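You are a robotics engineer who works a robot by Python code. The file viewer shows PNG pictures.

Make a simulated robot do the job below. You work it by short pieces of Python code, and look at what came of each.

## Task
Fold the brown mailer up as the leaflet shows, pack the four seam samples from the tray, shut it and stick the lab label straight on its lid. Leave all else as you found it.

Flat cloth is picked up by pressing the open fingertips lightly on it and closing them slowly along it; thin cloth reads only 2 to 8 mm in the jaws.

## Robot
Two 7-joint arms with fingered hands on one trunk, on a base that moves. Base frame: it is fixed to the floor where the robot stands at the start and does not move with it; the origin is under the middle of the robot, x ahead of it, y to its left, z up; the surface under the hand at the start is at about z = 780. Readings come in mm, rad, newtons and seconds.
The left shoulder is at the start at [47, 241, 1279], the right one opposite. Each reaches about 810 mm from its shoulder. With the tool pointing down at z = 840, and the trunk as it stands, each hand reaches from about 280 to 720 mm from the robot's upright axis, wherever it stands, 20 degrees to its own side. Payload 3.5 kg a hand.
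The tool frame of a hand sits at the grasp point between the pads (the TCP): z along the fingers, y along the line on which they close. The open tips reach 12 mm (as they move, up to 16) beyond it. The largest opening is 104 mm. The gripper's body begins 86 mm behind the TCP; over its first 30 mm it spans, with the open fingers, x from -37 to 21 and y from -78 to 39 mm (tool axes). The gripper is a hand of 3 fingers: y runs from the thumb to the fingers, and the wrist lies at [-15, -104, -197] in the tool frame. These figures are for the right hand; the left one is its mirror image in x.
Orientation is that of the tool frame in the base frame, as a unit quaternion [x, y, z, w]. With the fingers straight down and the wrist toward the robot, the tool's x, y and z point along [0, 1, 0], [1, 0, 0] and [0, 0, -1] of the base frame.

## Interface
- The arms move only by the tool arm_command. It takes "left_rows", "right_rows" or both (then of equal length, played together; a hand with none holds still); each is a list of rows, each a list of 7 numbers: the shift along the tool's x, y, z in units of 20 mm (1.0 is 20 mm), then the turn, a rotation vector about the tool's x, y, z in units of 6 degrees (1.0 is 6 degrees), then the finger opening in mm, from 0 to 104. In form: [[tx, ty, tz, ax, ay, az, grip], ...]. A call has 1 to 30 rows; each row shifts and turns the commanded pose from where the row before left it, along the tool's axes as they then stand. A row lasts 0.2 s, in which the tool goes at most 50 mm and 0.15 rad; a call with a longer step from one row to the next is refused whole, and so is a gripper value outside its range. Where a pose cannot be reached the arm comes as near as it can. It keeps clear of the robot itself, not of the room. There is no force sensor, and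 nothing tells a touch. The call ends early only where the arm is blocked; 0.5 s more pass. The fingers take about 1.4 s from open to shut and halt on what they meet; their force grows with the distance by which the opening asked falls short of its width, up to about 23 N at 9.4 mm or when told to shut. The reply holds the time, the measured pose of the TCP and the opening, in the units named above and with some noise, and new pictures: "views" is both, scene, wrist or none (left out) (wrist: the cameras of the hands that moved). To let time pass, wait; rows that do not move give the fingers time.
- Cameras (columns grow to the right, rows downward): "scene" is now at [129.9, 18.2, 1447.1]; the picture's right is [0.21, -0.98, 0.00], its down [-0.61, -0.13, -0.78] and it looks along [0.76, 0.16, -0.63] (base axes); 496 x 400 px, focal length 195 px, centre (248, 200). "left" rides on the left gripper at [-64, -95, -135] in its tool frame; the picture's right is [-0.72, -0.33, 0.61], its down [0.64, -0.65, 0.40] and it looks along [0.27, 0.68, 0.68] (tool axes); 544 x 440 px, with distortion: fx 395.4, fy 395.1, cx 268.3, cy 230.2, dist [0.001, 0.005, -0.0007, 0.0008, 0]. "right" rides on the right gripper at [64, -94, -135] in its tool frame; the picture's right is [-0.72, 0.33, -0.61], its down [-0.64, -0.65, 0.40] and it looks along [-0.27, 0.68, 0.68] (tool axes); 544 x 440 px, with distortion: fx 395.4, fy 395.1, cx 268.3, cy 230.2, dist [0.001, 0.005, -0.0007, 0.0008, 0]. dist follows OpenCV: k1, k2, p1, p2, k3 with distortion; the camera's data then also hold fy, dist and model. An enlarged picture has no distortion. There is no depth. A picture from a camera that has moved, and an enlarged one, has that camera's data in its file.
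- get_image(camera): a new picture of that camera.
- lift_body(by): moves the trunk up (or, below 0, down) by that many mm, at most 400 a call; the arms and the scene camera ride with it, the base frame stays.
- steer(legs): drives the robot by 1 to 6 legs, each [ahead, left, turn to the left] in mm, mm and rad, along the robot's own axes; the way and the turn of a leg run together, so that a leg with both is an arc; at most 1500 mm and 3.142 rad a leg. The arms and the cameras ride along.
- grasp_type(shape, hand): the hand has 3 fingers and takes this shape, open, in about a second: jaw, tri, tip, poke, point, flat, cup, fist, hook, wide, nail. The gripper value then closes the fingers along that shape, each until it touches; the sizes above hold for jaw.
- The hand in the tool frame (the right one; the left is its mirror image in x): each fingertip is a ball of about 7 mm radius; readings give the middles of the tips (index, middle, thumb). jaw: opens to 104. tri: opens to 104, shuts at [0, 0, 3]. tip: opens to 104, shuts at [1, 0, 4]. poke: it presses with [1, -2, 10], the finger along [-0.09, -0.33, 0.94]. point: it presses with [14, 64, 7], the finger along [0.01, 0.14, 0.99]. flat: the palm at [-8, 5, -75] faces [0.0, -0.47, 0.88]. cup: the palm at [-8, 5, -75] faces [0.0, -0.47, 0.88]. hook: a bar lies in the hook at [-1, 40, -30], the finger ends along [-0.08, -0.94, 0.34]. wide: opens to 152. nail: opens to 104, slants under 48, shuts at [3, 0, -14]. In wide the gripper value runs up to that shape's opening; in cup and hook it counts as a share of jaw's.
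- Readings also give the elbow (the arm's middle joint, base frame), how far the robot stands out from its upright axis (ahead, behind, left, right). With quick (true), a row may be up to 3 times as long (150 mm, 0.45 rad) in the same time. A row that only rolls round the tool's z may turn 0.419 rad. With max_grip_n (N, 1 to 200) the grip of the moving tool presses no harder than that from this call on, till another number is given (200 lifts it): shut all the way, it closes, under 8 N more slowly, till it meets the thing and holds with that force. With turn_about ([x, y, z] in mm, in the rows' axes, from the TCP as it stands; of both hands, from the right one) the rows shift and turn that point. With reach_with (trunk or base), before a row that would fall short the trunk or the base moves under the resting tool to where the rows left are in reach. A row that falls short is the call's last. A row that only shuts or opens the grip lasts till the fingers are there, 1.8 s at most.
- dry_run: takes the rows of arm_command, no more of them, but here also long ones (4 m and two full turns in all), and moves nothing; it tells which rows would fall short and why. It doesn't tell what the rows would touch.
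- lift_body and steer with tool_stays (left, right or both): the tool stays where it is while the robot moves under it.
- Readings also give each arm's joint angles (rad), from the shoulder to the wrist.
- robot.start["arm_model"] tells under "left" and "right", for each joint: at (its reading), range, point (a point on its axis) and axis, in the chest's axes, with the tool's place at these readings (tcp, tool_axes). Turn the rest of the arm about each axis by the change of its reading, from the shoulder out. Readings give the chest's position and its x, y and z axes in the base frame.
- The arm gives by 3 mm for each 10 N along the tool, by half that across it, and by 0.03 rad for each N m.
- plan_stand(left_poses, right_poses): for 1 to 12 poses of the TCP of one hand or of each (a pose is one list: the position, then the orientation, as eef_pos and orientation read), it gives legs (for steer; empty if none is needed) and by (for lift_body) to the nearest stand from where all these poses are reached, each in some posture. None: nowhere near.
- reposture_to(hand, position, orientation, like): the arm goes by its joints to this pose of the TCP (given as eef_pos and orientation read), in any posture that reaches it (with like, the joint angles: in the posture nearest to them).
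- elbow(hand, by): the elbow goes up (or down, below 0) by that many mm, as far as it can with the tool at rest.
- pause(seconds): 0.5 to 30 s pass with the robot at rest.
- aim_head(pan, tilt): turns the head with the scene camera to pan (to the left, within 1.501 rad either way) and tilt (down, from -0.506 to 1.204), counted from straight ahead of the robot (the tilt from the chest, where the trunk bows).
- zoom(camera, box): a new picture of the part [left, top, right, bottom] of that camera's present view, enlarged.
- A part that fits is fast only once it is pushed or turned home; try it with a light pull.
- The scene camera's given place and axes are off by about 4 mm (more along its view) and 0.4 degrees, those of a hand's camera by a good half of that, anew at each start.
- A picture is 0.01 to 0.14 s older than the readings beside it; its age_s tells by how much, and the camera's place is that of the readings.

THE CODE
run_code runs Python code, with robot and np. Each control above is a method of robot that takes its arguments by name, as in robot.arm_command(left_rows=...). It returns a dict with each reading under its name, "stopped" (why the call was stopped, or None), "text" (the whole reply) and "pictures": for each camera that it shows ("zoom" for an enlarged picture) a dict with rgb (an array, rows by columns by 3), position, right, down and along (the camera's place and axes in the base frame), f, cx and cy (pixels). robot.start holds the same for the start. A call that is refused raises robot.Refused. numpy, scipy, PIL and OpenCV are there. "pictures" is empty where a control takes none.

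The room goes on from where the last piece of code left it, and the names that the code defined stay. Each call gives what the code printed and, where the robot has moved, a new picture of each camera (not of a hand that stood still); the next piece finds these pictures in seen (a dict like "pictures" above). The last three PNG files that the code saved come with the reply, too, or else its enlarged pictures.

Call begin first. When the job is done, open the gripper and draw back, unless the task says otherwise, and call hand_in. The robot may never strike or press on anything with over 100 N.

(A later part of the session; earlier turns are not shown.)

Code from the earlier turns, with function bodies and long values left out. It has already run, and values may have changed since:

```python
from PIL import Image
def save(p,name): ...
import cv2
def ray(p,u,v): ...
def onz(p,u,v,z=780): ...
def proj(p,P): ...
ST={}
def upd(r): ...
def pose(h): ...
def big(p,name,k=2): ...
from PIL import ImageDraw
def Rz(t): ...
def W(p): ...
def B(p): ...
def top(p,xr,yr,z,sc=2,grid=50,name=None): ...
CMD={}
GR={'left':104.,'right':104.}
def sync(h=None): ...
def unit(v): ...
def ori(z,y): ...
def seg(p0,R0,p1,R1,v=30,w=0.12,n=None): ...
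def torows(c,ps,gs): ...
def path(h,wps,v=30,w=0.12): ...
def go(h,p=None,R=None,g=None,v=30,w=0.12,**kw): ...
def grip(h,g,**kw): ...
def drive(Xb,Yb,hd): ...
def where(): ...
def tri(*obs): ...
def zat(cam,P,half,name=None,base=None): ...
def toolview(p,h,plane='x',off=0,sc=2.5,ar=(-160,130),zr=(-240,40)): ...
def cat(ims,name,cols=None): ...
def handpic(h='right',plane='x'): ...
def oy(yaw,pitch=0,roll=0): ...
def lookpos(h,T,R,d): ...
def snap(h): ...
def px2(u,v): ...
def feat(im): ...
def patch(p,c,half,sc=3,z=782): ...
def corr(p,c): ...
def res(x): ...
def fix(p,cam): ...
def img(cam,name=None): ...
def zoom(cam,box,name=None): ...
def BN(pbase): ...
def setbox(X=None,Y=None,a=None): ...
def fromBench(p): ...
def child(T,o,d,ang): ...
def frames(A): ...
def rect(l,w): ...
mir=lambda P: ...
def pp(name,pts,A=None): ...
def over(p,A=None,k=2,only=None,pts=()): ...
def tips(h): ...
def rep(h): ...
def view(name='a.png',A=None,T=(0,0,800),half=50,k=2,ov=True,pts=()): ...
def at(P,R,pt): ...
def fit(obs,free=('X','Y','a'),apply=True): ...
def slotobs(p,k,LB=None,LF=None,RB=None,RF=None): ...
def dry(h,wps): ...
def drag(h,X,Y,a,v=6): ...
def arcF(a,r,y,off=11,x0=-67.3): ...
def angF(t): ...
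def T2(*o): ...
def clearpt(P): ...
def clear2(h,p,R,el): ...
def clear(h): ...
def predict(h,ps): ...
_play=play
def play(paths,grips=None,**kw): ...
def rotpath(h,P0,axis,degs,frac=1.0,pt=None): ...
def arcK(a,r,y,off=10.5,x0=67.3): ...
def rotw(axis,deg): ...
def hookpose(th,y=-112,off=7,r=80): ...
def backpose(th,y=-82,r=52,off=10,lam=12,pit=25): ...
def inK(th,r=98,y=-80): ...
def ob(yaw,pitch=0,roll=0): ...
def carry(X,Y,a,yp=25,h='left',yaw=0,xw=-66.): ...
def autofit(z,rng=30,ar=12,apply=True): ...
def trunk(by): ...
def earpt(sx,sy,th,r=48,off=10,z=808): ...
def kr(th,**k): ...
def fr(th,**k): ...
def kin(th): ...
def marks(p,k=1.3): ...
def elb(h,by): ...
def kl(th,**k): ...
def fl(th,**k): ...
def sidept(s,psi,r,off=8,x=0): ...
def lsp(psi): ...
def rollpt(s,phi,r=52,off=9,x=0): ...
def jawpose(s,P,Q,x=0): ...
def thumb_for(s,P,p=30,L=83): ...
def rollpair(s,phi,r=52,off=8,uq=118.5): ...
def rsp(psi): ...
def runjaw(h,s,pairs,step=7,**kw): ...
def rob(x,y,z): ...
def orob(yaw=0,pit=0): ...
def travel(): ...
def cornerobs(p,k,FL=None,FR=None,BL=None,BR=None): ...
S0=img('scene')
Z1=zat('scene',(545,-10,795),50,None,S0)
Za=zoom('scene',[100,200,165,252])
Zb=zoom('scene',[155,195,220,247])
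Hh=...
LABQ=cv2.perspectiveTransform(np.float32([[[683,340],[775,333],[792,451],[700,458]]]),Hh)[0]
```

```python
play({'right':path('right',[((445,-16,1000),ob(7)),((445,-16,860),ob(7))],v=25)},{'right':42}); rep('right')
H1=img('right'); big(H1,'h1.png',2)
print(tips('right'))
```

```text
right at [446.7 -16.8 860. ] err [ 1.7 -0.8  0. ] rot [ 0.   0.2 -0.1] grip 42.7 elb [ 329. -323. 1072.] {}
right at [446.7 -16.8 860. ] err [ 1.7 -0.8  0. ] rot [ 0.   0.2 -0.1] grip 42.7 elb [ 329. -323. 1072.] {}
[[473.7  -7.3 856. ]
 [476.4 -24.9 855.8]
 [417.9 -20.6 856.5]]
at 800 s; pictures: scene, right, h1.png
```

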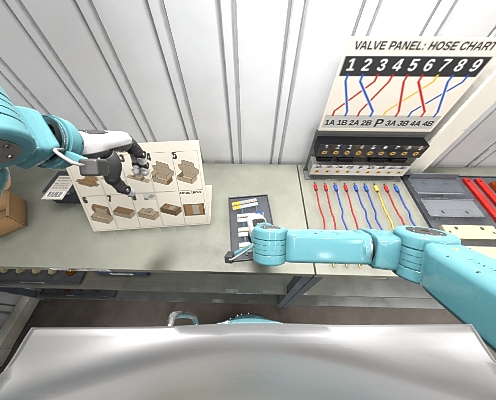

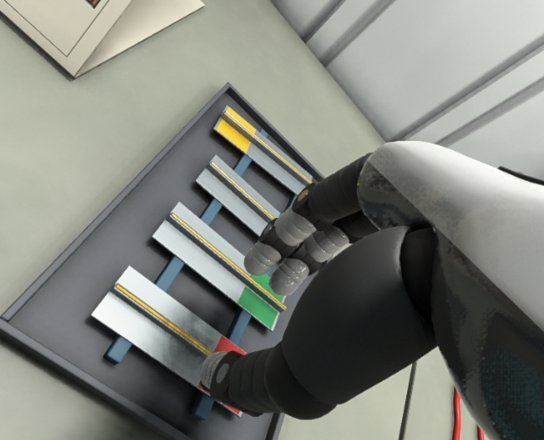

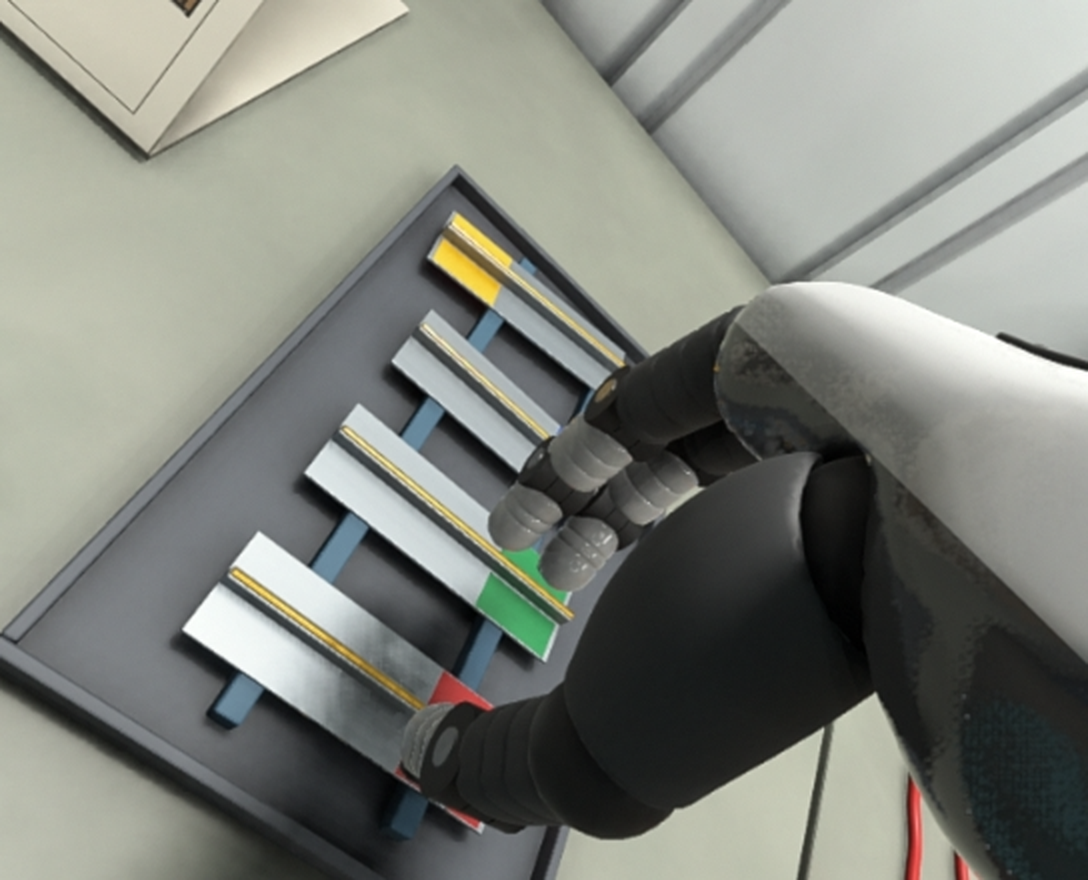

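```python
for n,a,b in [('rBL',(392,681),(182,630)),('rTL',(386,598),(258,532)),('rBR',(643,656),(481,831)),('gBL',(381,541),(305,471)),('gTL',(375,466),(357,404)),('gBR',(622,520),(546,659)),('bBL',(371,416),(391,361)),('bTL',(366,344),(432,310)),('yBL',(331,305),(427,256)),('yTL',(318,241),(454,212)),('seam',(389,633),(233,571)),('rail',(441,705),(207,712)),('trayTL',(290,196),(457,166))]:
    print(n,end=' '); T2((Z1,2,*a),(H1,2,*b))
Zh=zoom('right',[70,240,190,337]); big(Zh,'zh.png',2)
```

```text
rBL (array([424. ,  29.1, 791.9]), array([1., 1.]))
rTL (array([455.7,  33.4, 796.1]), array([0.8, 0.8]))
rBR (array([437.9, -70.2, 790.9]), array([1.2, 1.2]))
gBL (array([478.7,  36.7, 798.5]), array([0.8, 0.8]))
gTL (array([513.4,  41.1, 794.9]), array([0.6, 0.6]))
gBR (array([494.4, -61.8, 793.6]), array([1.7, 1.7]))
bBL (array([535.2,  44.1, 797.4]), array([0.6, 0.6]))
bTL (array([571. ,  48.3, 794.9]), array([0.5, 0.5]))
yBL (array([589.8,  65. , 795.2]), array([0.5, 0.5]))
yTL (array([623.4,  73. , 794.1]), array([0.1, 0.1]))
seam (array([438. ,  30.9, 805.4]), array([0.8, 0.8]))
rail (array([419.4,   9.4, 776.8]), array([0.2, 0.2]))
trayTL (array([647.1,  87.9, 794.3]), array([0.3, 0.3]))
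at 800 s; pictures: zh.png
```

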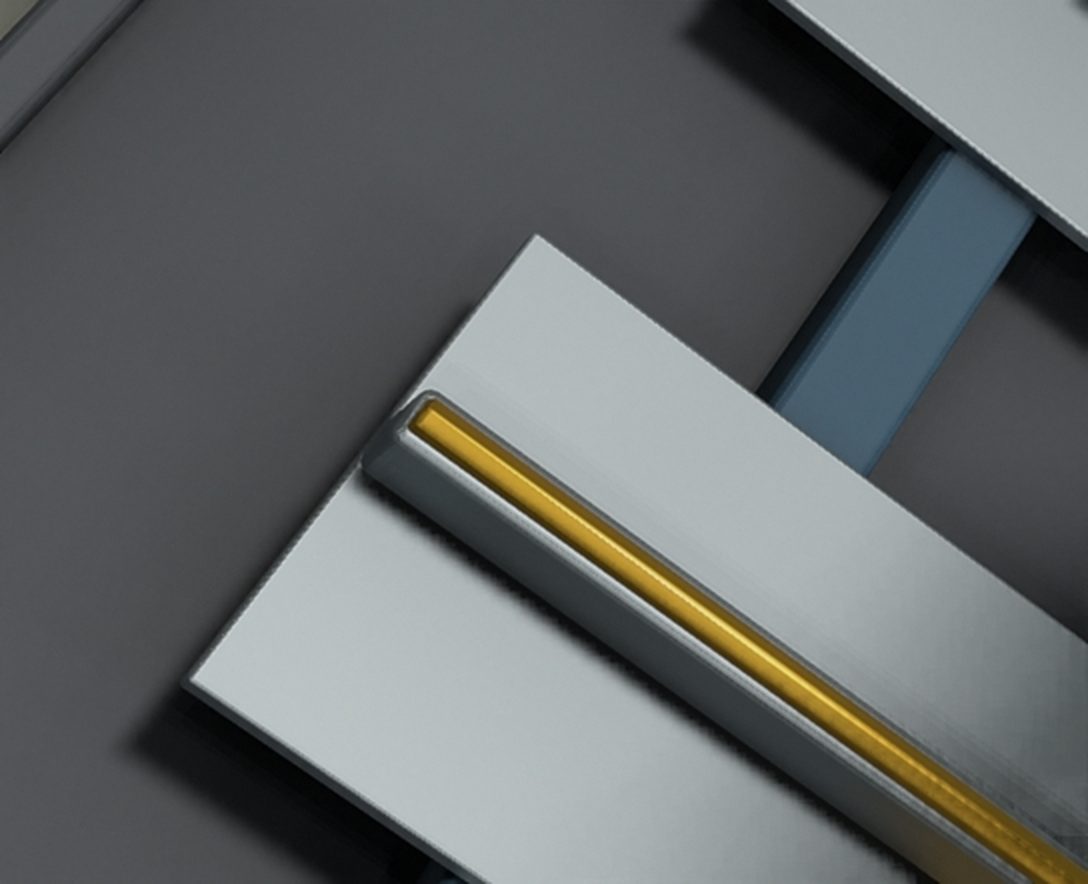

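```python
go('right',(545,-90,865),ob(15),v=25); rep('right')
H2=img('right'); big(H2,'h2.png',2)
```

```text
right at [546.1 -92.3 866.6] err [ 1.1 -2.3  1.6] rot [ 0.   0.2 -0.1] grip 42.7 elb [ 344. -386. 1118.] {}
right at [546.1 -92.3 866.6] err [ 1.1 -2.3  1.6] rot [ 0.   0.2 -0.1] grip 42.7 elb [ 344. -386. 1118.] {}
at 801 s; pictures: scene, right, h2.png
```

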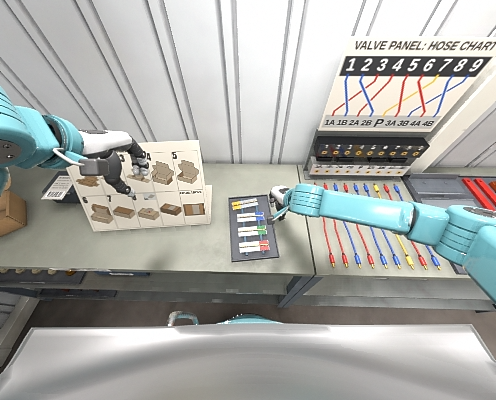

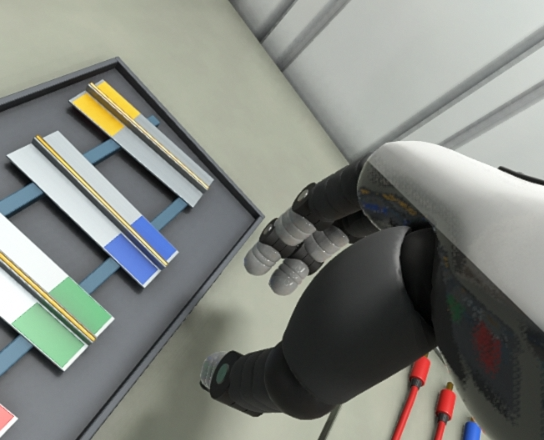

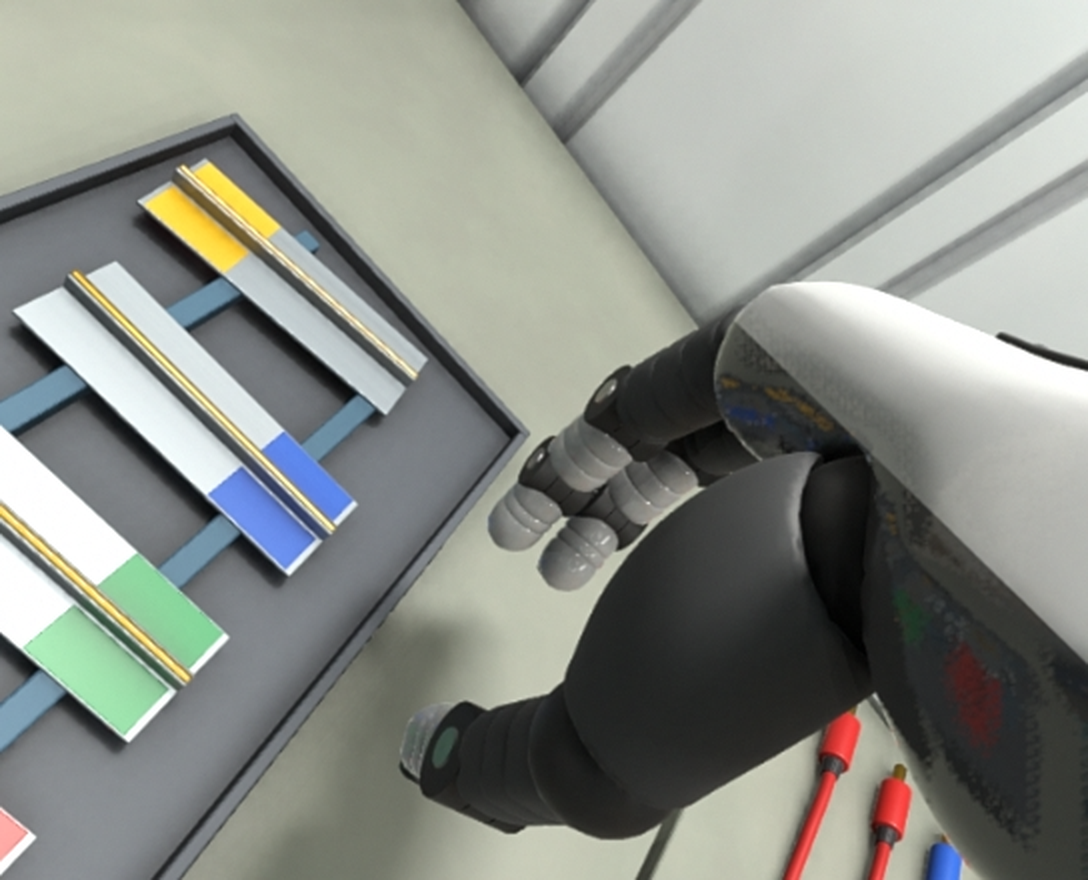

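```python
for n,a,b in [('gBR',(546,659),(128,740)),('bBL',(391,361),(14,311)),('bTL',(432,310),(116,262)),('yBL',(427,256),(139,202)),('yTL',(454,212),(205,159)),('bseam',(423,326),(76,273)),('gseam',(570,617),(185,680)),('trayTL',(457,166),(236,114))]:
    print(n,end=' '); T2((H1,2,*a),(H2,2,*b))
def cz(p,k,uv,z): return B(onz(p,uv[0]/k-.5,uv[1]/k-.5,z))
for z in (794,):
  for n,p,cs in [('y',H2,[(139,202),(205,159),(428,359),(387,414)]),('b',H2,[(14,311),(116,262),(357,504),(288,573)]),('g',H1,[(305,471),(357,404),(546,659)]),('g2',H2,[(229,636),(128,740)]),('r',H1,[(182,630),(258,532),(481,831)])]:
    print(n,np.array([cz(p,2,c,z)[:2] for c in cs]).round(1).tolist())
```

```text
gBR (array([495.1, -61.5, 793.9]), array([0.9, 0.9]))
bBL (array([540.3,  44.7, 791.6]), array([0.4, 0.4]))
bTL (array([573.5,  48.7, 792.3]), array([0.4, 0.4]))
yBL (array([594.5,  65.8, 790.8]), array([0.5, 0.5]))
yTL (array([625.4,  73.4, 792.5]), array([0.1, 0.1]))
bseam (array([557.5,  46.2, 798.2]), array([0.3, 0.3]))
gseam (array([510.9, -59.1, 799.3]), array([0.5, 0.5]))
trayTL (array([652.9,  89. , 790.3]), array([0.1, 0.1]))
y [[591.7, 63.6], [624.0, 72.4], [650.0, -23.6], [617.7, -32.3]]
b [[538.9, 43.2], [572.0, 47.6], [585.0, -50.6], [552.0, -54.4]]
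g [[482.0, 37.4], [514.2, 41.7], [495.8, -60.9]]
g2 [[527.8, -57.9], [494.5, -62.1]]
r [[424.1, 29.6], [457.3, 34.0], [437.9, -68.5]]
at 801 s; pictures: none, as the robot has not moved
```

```python
SAMP={'r':(447.7,-17.7,8),'g':(505.6,-10.2,7.7),'b':(562.8,-3.6,7.6),'y':(622,20,15)}
def fixpos(h,p,R=None,n=1):
    "go to p, then correct the measured offset once"
    for i in range(n):
        e=np.asarray(p,float)-B(pose(h)[0])
        if np.linalg.norm(e)>0.7: go(h,B(CMD[h][0])+e,R)
x,y,a=SAMP['b']
play({'right':path('right',[((x,y,860),ob(a)),((x,y,812),ob(a))],v=20)},{'right':42}); fixpos('right',(x,y,812)); rep('right'); print(tips('right'))
H3=img('right'); 
def marks(p,pts,name,k=2):
    I=Image.fromarray(np.asarray(p['rgb']).astype(np.uint8)); I=I.resize((I.width*k,I.height*k),Image.LANCZOS); d=ImageDraw.Draw(I)
    for P in pts:
        u,v=(proj(p,W(P))+0.5)*k; d.ellipse([u-3,v-3,u+3,v+3],outline=(255,0,255))
    I.save(name); return I
def scorn(c,z=792):
    x,y,a=SAMP[c]; R=Rz(np.radians(a)); return [np.array([x,y,z])+R@np.array([i*16.8,j*49.7,0]) for i in(-1,1) for j in (-1,1)]
marks(H3,scorn('b')+scorn('g')+scorn('y')+list(tips('right')),'h3.png')
```

```text
right at [562.7  -3.5 813.9] err [-0.1  0.1  1.9] rot [ 0.2  0.1 -0.1] grip 42.7 elb [ 349. -283. 1083.] {}
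right at [562.4  -5.6 810.3] err [-0.5 -1.9  0.2] rot [0.1 0.1 0. ] grip 42.7 elb [ 352. -281. 1082.] {}
right at [562.4  -5.6 810.3] err [-0.5 -1.9  0.2] rot [0.1 0.1 0. ] grip 42.7 elb [ 352. -281. 1082.] {}
[[589.3   4.1 806.3]
 [592.2 -13.5 806.1]
 [533.6  -9.7 806.9]]
at 804 s; pictures: scene, right, h3.png
```

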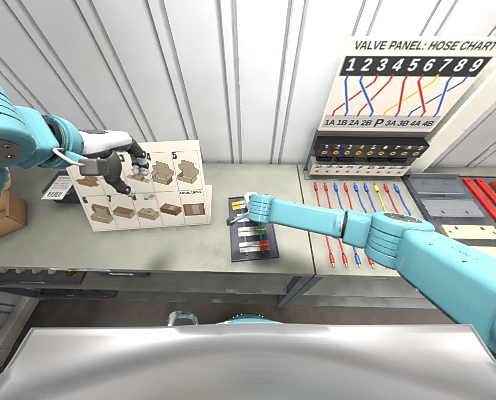

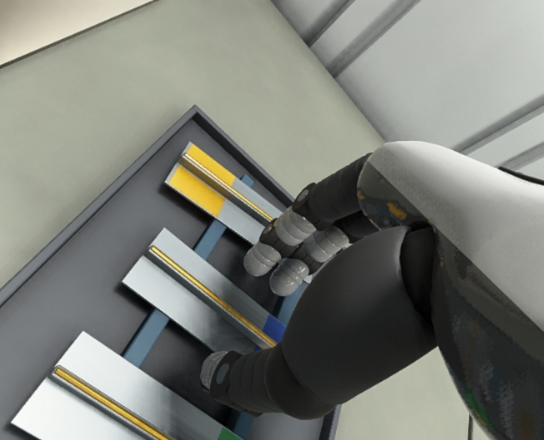

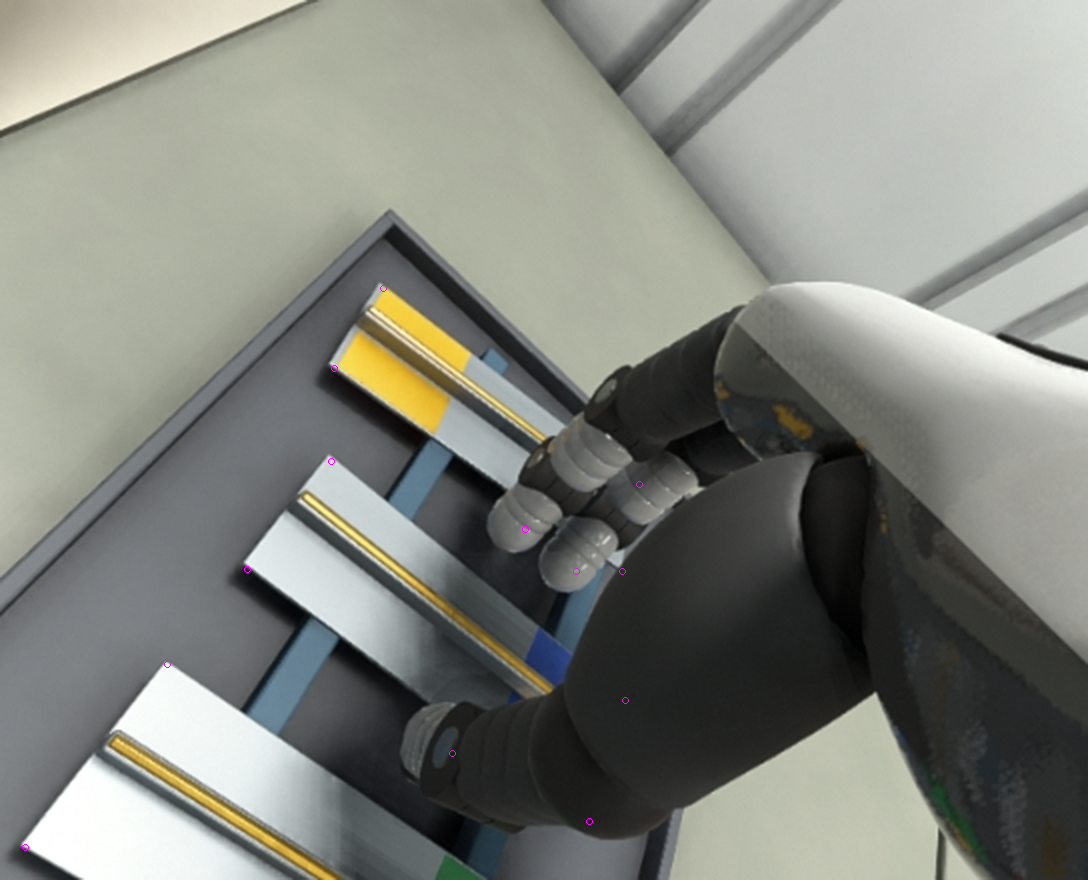

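```python
sync('right')
go('right',(x,y,794.8),ob(a),v=6); print(tips('right'))
grip('right',0,max_grip_n=12); print(tips('right'))
go('right',(x,y,830),v=6)
H4=img('right'); big(H4,'h4.png',2)
```

```text
right at [564.2  -2.4 796.2] err [1.4 1.2 1.4] rot [-0.1  0.1 -0.1] grip 42.7 elb [ 347. -273. 1077.] {}
[[590.5   7.  792.5]
 [594.  -10.2 792.1]
 [535.5  -6.4 792.7]]
right at [563.9  -1.5 797.5] err [1.1 2.1 2.7] rot [ 0.1  0.1 -0.1] grip 29.7 elb [ 347. -273. 1077.] {}
[[583.3   7.2 793.8]
 [585.9  -9.3 793.9]
 [538.   -5.4 795.1]]
right at [564.5  -1.9 830.8] err [1.7 1.7 0.8] rot [ 0.2 -0.  -0.1] grip 29.0 elb [ 357. -283. 1088.] {}
at 808 s; pictures: scene, right, h4.png
```

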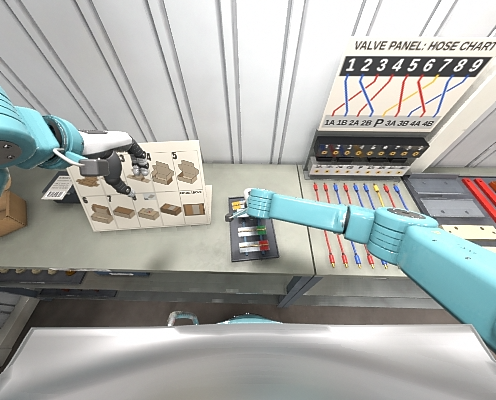

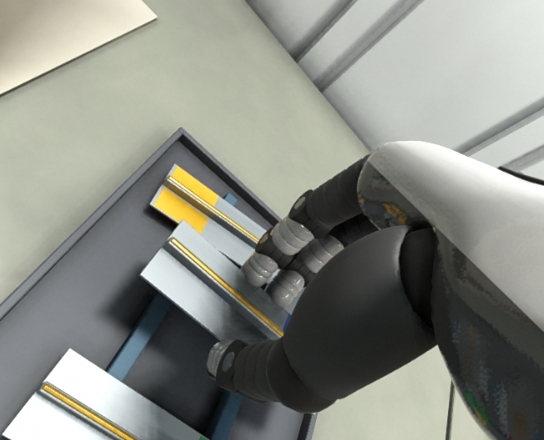

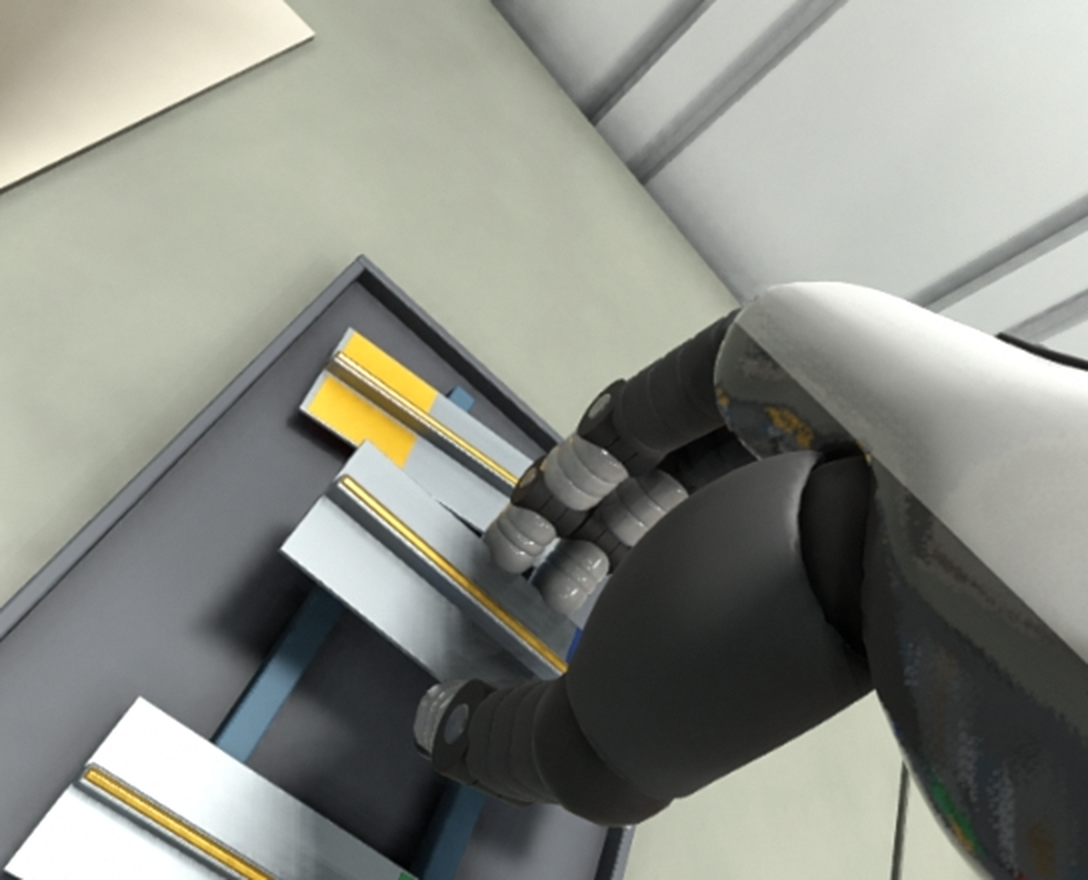

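```python
Za=zoom('right',[130,200,330,362])
upd(robot.pause(seconds=4)); rep('right')
Zb=zoom('right',[130,200,330,362]); cat([Za,Zb],'c.png')
H5=img('right')
print([cz(H5,2,c,z) for c in [(281,550),(365,440)] for z in (822,826)], tips('right'))
```

```text
right at [564.5  -1.8 830.8] err [1.7 1.8 0.8] rot [ 0.2 -0.  -0.1] grip 26.4 elb [ 357. -283. 1088.] {}
[array([542.4,  43.2, 822. ]), array([540.2,  43.4, 826. ]), array([576.7,  47.4, 822. ]), array([573.5,  47.5, 826. ])] [[584.    6.8 826.7]
 [585.5  -9.9 826.6]
 [540.8  -5.5 827.6]]
at 812 s; pictures: scene, c.png
```

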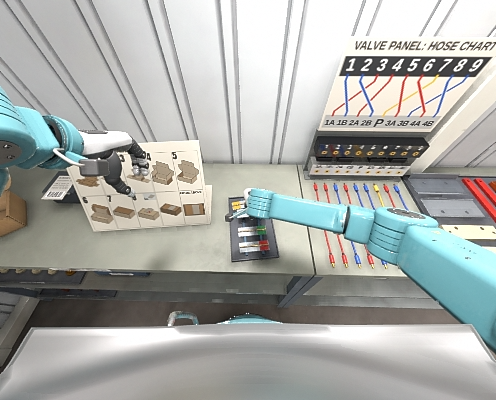

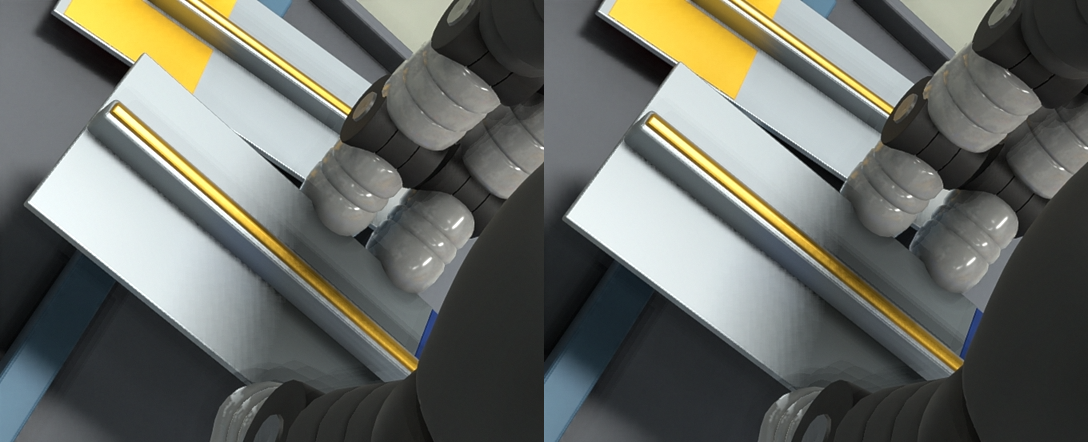

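```python
go('right',(x-1,y-1,798),v=14,max_grip_n=6)
grip('right',42); print(tips('right'))
H5=img('right'); marks(H5,scorn('b')+scorn('g')+scorn('y')+list(tips('right')),'h3.png')
```

```text
right at [562.7  -5.1 797.5] err [ 0.9 -0.5 -0.5] rot [ 0.2 -0.  -0.1] grip 27.6 elb [ 347. -273. 1082.] {}
right at [562.9  -5.1 797.5] err [ 1.1 -0.5 -0.5] rot [ 0.2 -0.  -0.1] grip 39.7 elb [ 347. -273. 1082.] {}
[[589.7   4.6 793.5]
 [592.4 -12.1 793. ]
 [533.2  -8.4 794.4]]
at 814 s; pictures: scene, right, h3.png
```

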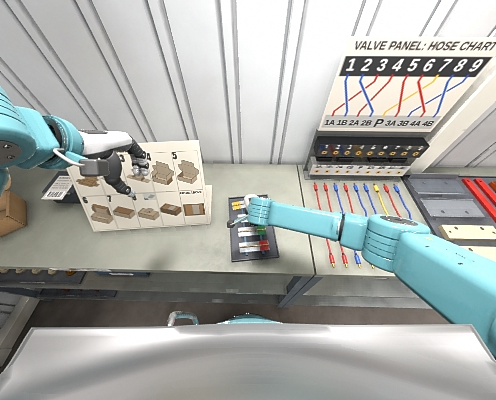

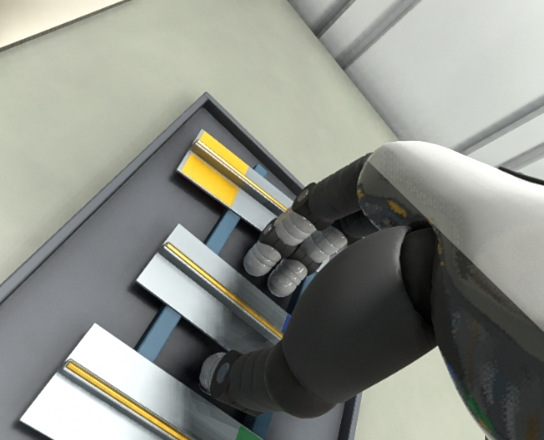

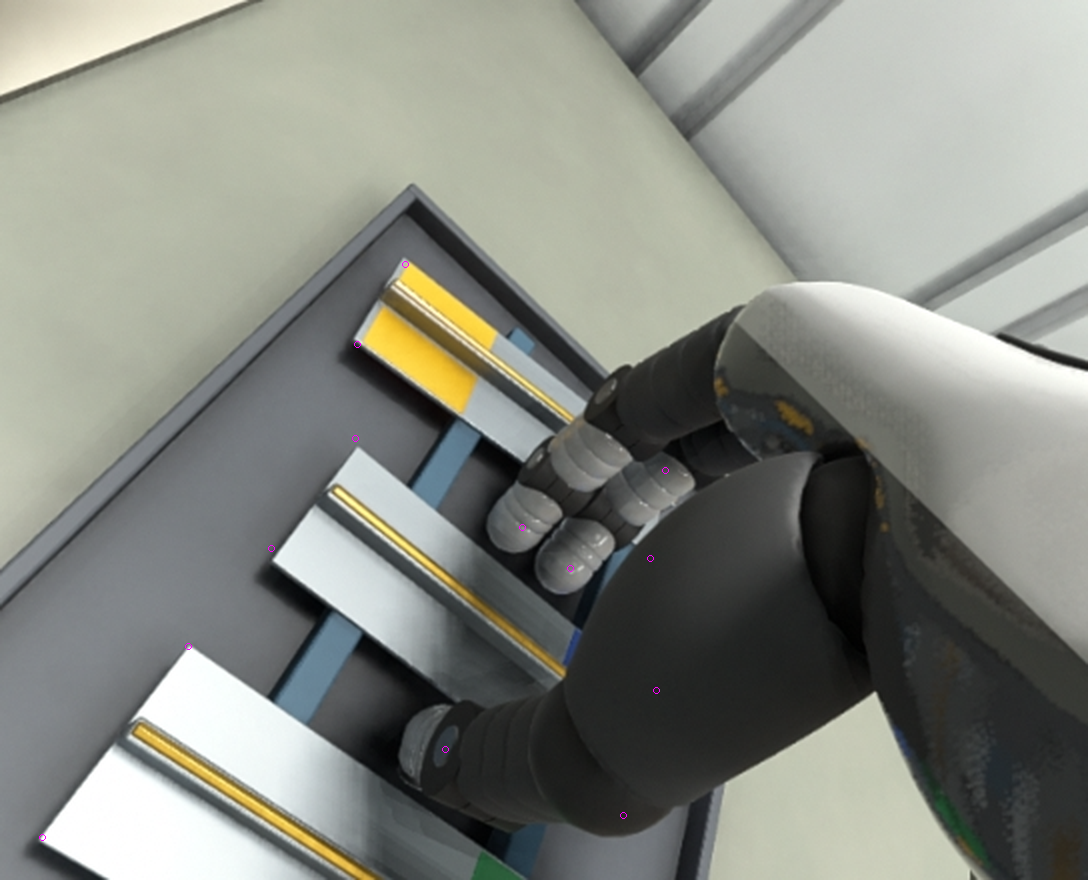

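```python
print([cz(H5,2,c,792) for c in [(272,560),(358,447)]])
x,y=560.5,-6
for z in (795,793,791,789.5):
    go('right',(x,y,z),v=3); print(tips('right')[:,2])
```

```text
[array([537.9,  41.8, 792. ]), array([571.8,  46.2, 792. ])]
right at [562.3  -5.1 796.5] err [1.8 0.9 1.5] rot [-0.1  0.1 -0.1] grip 42.4 elb [ 346. -274. 1076.] {}
[792.6 792.1 793.3]
right at [562.1  -4.7 796.5] err [1.6 1.3 3.5] rot [ 0.1  0.2 -0.1] grip 42.0 elb [ 346. -274. 1076.] {}
[792.6 792.3 792.9]
right at [562.7  -5.  796.7] err [2.2 1.  5.7] rot [-0.2  0.3 -0.1] grip 41.7 elb [ 348. -275. 1078.] {}
[793.4 793.6 794. ]
right at [562.6  -5.1 796.4] err [2.1 0.9 6.9] rot [-0.   0.3  0. ] grip 42.9 elb [ 345. -274. 1081.] {}
[792.3 793.3 793.8]
at 817 s; pictures: scene, right
```

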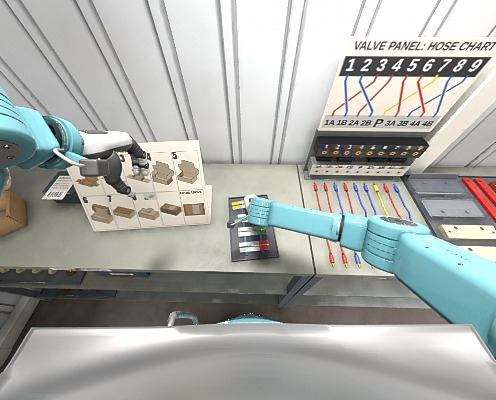

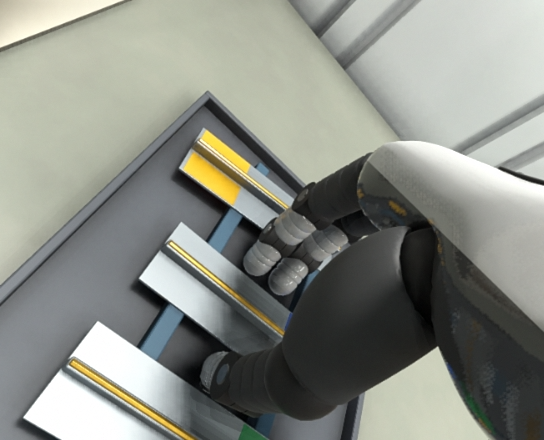

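```python
go('right',(x,y,850),v=15)
upd(robot.grasp_type(shape='nail',hand='right')); GR['right']=104; sync('right')
grip('right',44,max_grip_n=200); print(np.array(ST['right_fingertips']))
H5=img('right'); marks(H5,list(tips('right')),'h3.png')
Z=zat('scene',(x,y,850),30); big(Z,'z.png',2)
```

```text
right at [562.   -4.8 850.5] err [1.5 1.2 0.5] rot [0.1 0.1 0. ] grip 43.1 elb [ 360. -291. 1095.] {}
right at [561.9  -4.6 850.2] err [-0.1 -0.1  0. ] rot [0. 0. 0.] grip 42.5 elb [ 360. -291. 1095.] {}
[[  1.1  26.5 -14.5]
 [ -9.2  -3.  -47.5]
 [  0.4 -28.5 -14.4]]
at 821 s; pictures: scene, right, h3.png, z.png
```

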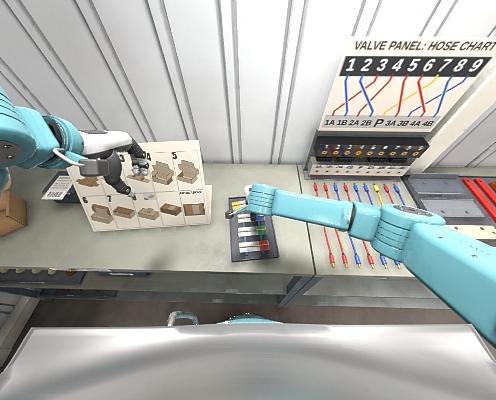

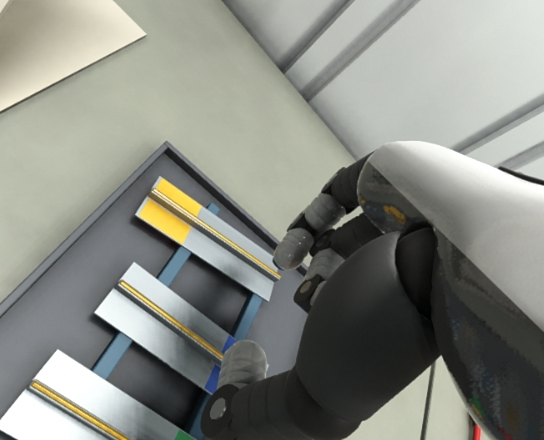

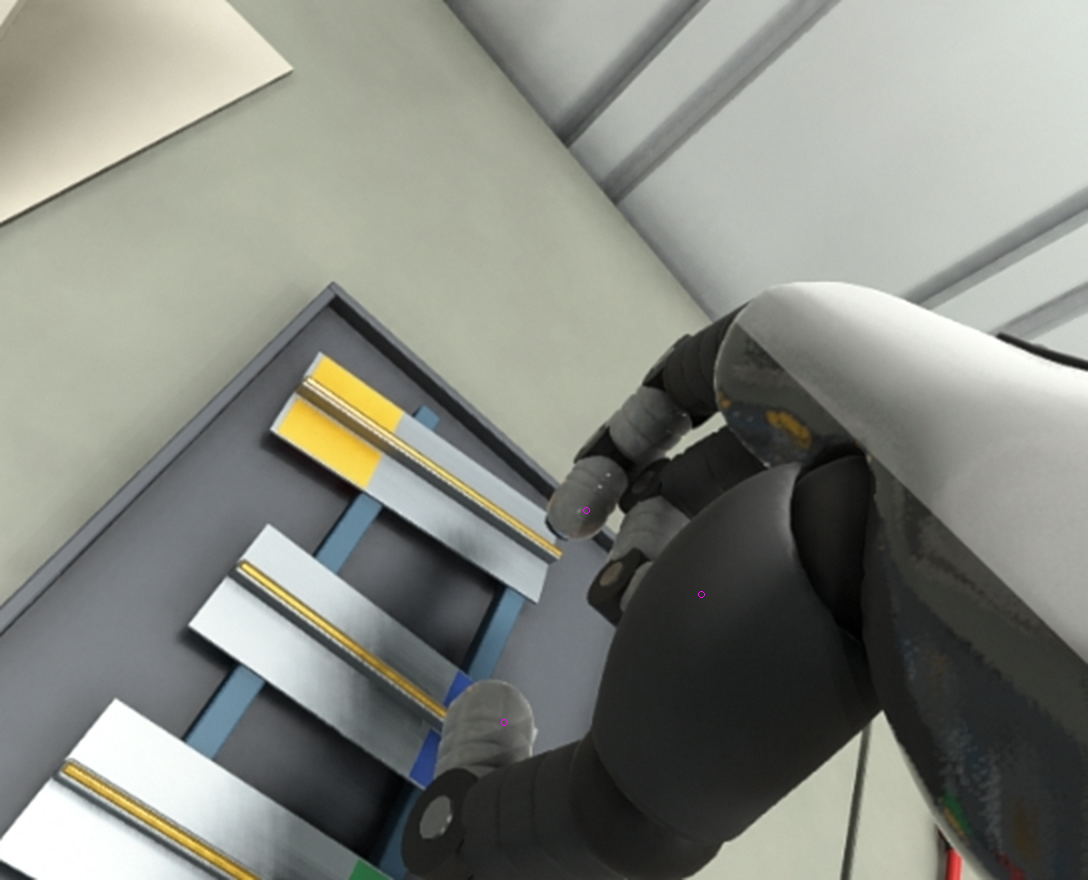

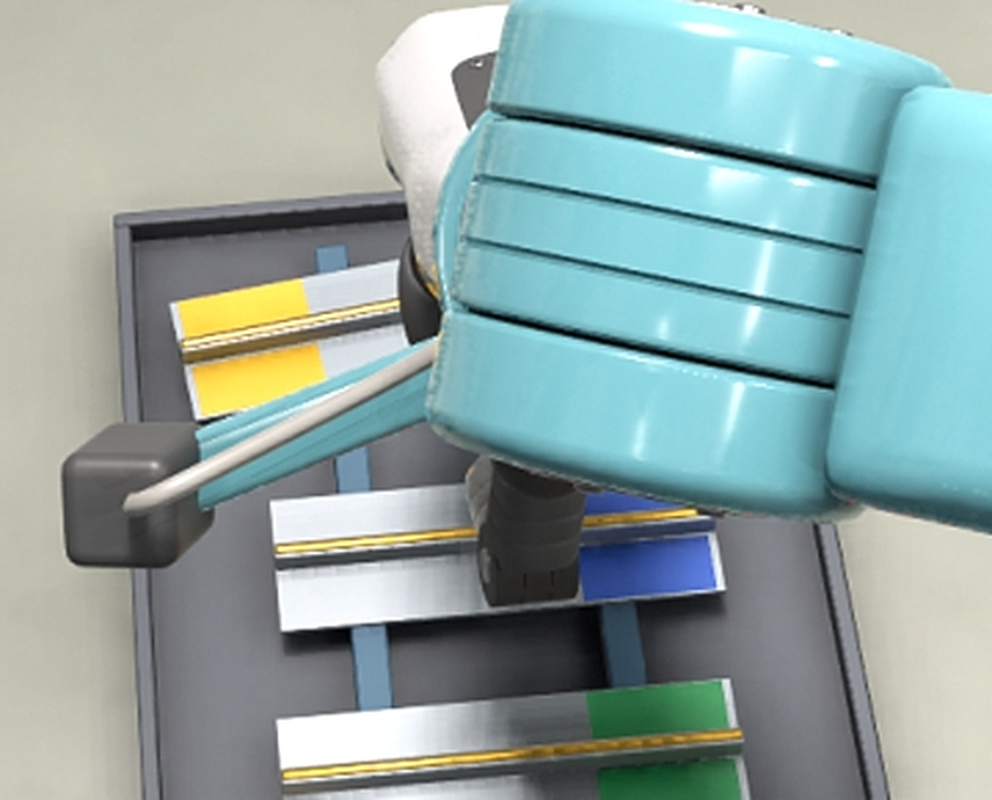

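```python
def ontool(h,p,k,uv,x):
    P,R=pose(h); o,d=ray(p,uv[0]/k-.5,uv[1]/k-.5); o=R.inv().apply(o-P); d=R.inv().apply(d); return (o+d*(x-o[0])/d[0]).round(1)
print('pin',ontool('right',H5,2,(436,817),9),'thumb tip',ontool('right',H5,2,(497,682),1),'idx tip',ontool('right',H5,2,(560,535),2),'idx pin',ontool('right',H5,2,(592,445),9))
Z=zoom('right',[190,200,340,440]); big(Z,'z.png',2)
```

```text
pin [  9.  -51.8 -21.3] thumb tip [  1.  -18.1  -6.5] idx tip [ 2.  20.7 -8.6] idx pin [  9.   39.  -19.3]
at 821 s; pictures: z.png
```

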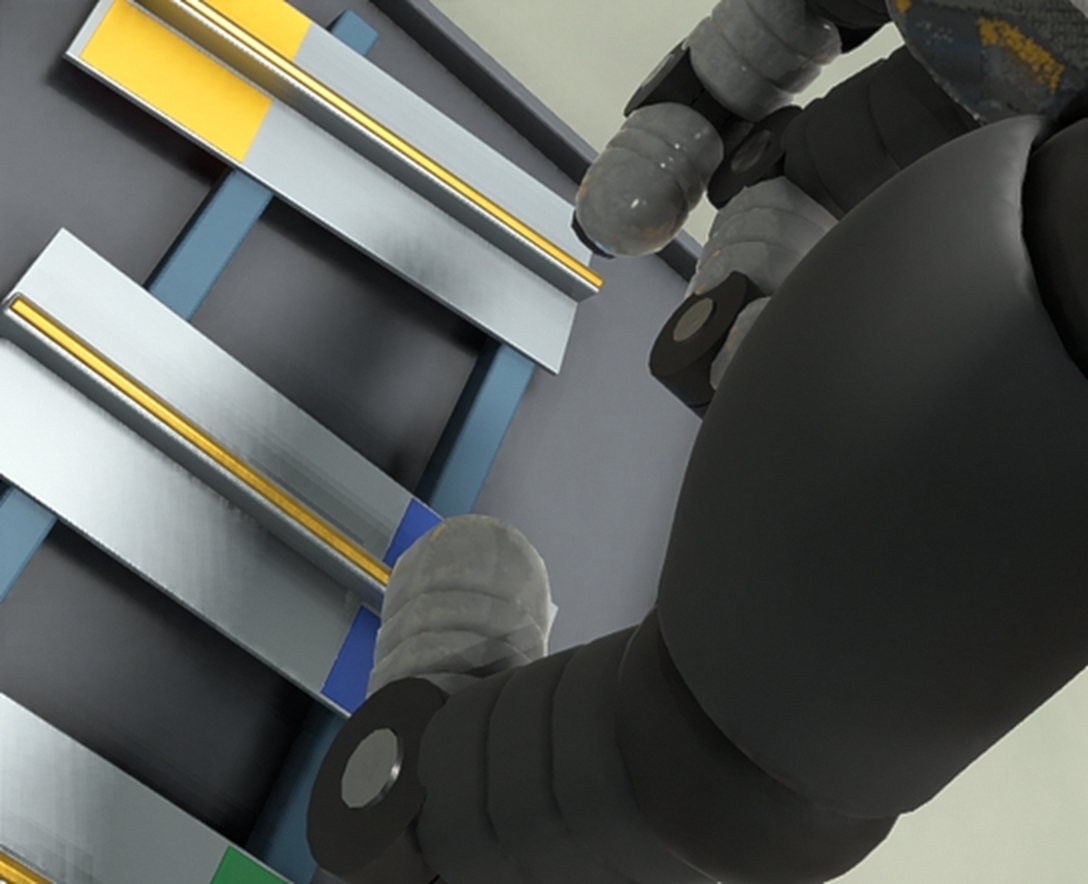

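```python
def go2(h,p=None,R=None,g=None,v=30,w=0.12,**kw): return _play({h:path(h,[(p,R)],v,w)},{h:g},**kw)
x,y,a=SAMP['r']; Rr=ob(a,3); NP=np.array([0.75,-1,-7.])
go('right',at((x,y,850),Rr,NP),Rr,v=20)
go('right',at((x,y,803),Rr,NP),Rr,v=12); print(tips('right'))
H5=img('right'); marks(H5,scorn('r')+list(tips('right')),'h3.png')
```

```text
right at [448.1 -18.5 843.1] err [-1.  -0.2  0. ] rot [0.  0.1 0. ] grip 44.0 elb [ 321. -328. 1064.] {}
right at [448.2 -18.6 796.6] err [-0.9 -0.4  0.5] rot [-0. -0.  0.] grip 44.0 elb [ 306. -322. 1054.] {}
[[475.6 -13.6 812.3]
 [444.  -28.1 844. ]
 [417.3 -21.7 810. ]]
at 824 s; pictures: scene, right, h3.png
```

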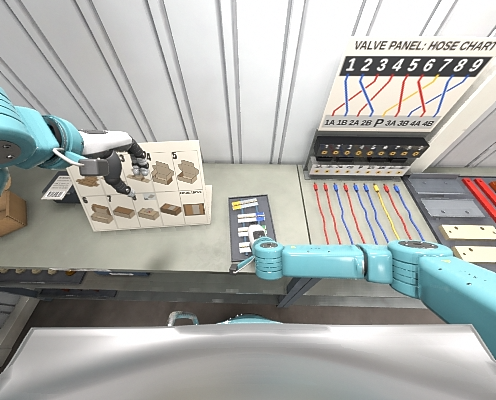

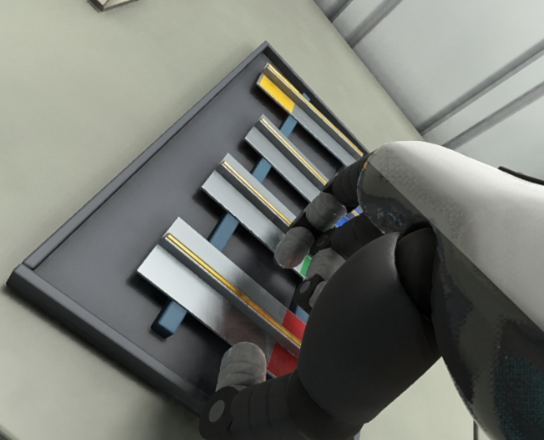

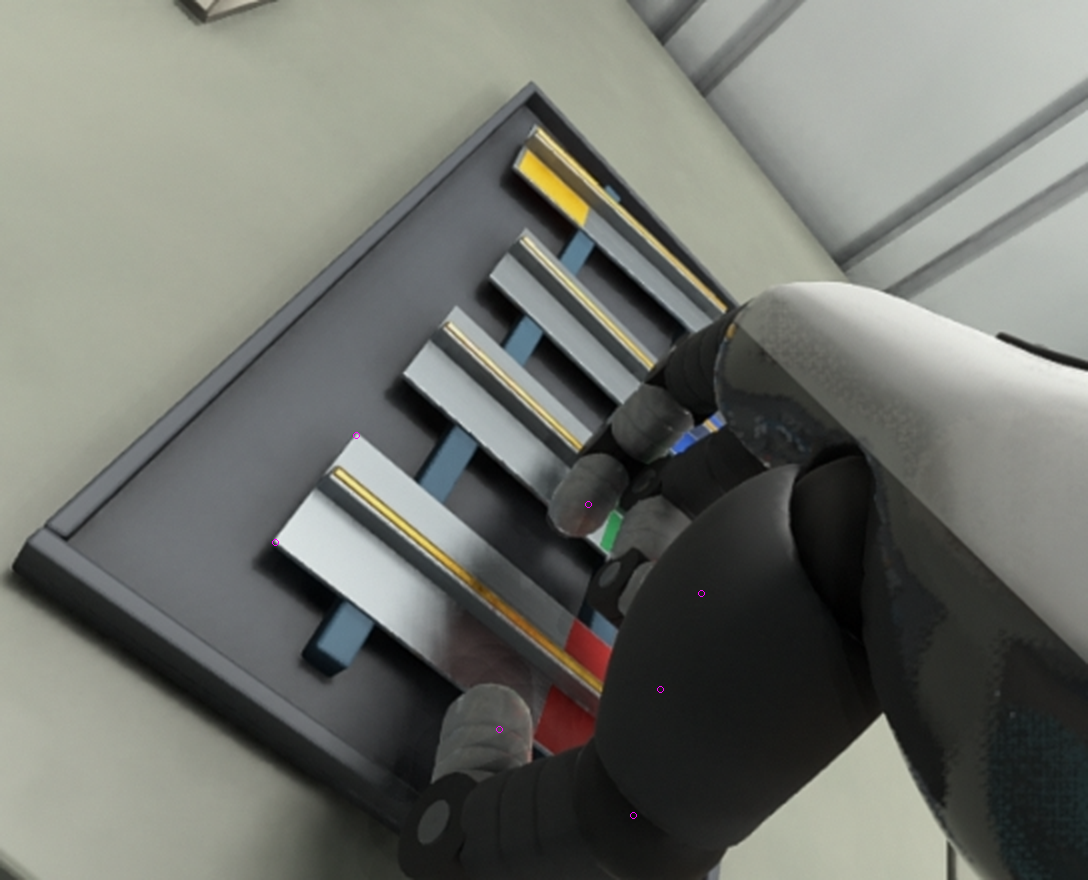

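```python
Rr=ob(a,0)
go2('right',at((x+0.8,y,797),Rr,NP),Rr,v=6,g=42)
go2('right',at((x+0.8,y,787),Rr,NP),Rr,v=4); print(tips('right'))
_play({'right':[CMD['right']]},{'right':0},max_grip_n=5); print(tips('right'))
go2('right',at((x+0.8,y,815),Rr,NP),Rr,v=8); print(tips('right'))
Za=zoom('right',[130,190,350,420])
upd(robot.pause(seconds=4)); rep('right')
Zb=zoom('right',[130,190,350,420]); cat([Za,Zb],'c.png')
```

```text
right at [450.6 -20.1 790.6] err [ 1.  -1.8  0.6] rot [-0.3 -0.  -0.2] grip 43.0 elb [ 312. -320. 1053.] {}
right at [449.6 -18.7 781.9] err [-0.  -0.4  1.9] rot [-0.4  0.   0. ] grip 42.6 elb [ 310. -315. 1051.] {}
[[477.6 -14.2 796.3]
 [447.5 -27.9 829.5]
 [420.5 -21.9 796.4]]
right at [449.8 -18.2 782.3] err [0.2 0.2 2.3] rot [-0.6  0.1  0. ] grip 28.6 elb [ 310. -315. 1051.] {}
[[469.8 -13.1 796.2]
 [447.5 -26.9 835.2]
 [427.  -20.7 797.4]]
right at [448.9 -19.  807.3] err [-0.7 -0.7 -0.7] rot [-0.1 -0.1  0. ] grip 27.5 elb [ 319. -321. 1059.] {}
[[467.9 -13.8 820.9]
 [446.9 -27.6 863.7]
 [426.2 -21.4 822.6]]
right at [449.1 -18.9 807.1] err [-0.5 -0.6 -0.9] rot [-0.1 -0.2  0. ] grip 27.4 elb [ 319. -321. 1059.] {}
at 832 s; pictures: scene, right, c.png
```

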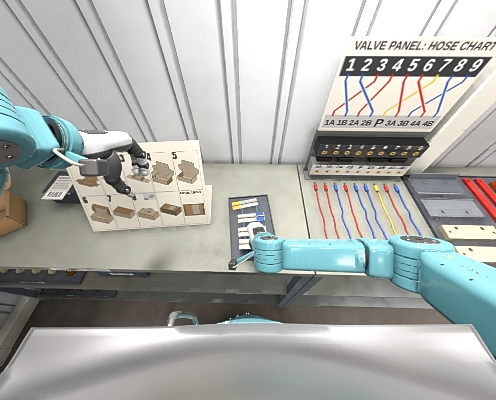

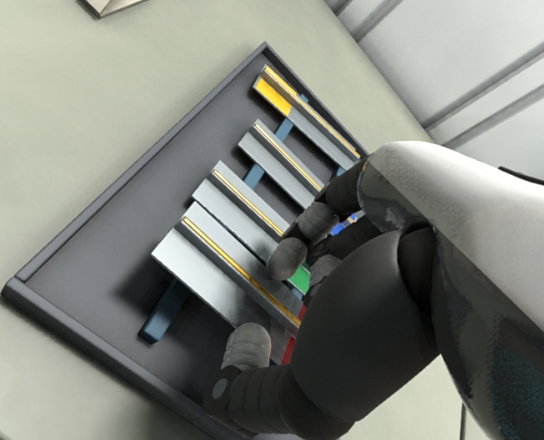

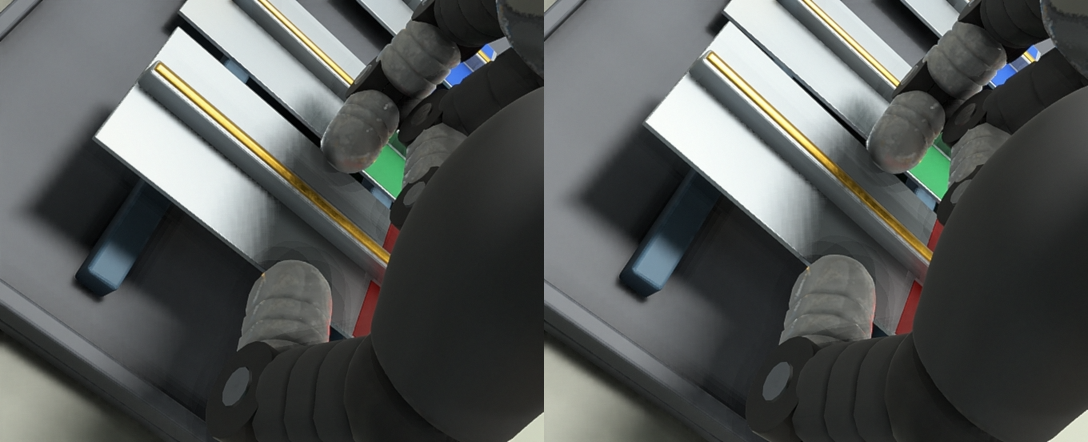

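```python
Zs=[Zb]
for i in range(3):
    upd(robot.pause(seconds=6)); print(ST['right_grip_width'])
    Zs.append(zoom('right',[130,190,350,420]))
cat(Zs,'c.png',2)
```

```text
26.9
27.6
27.5
at 850 s; pictures: scene, c.png
```

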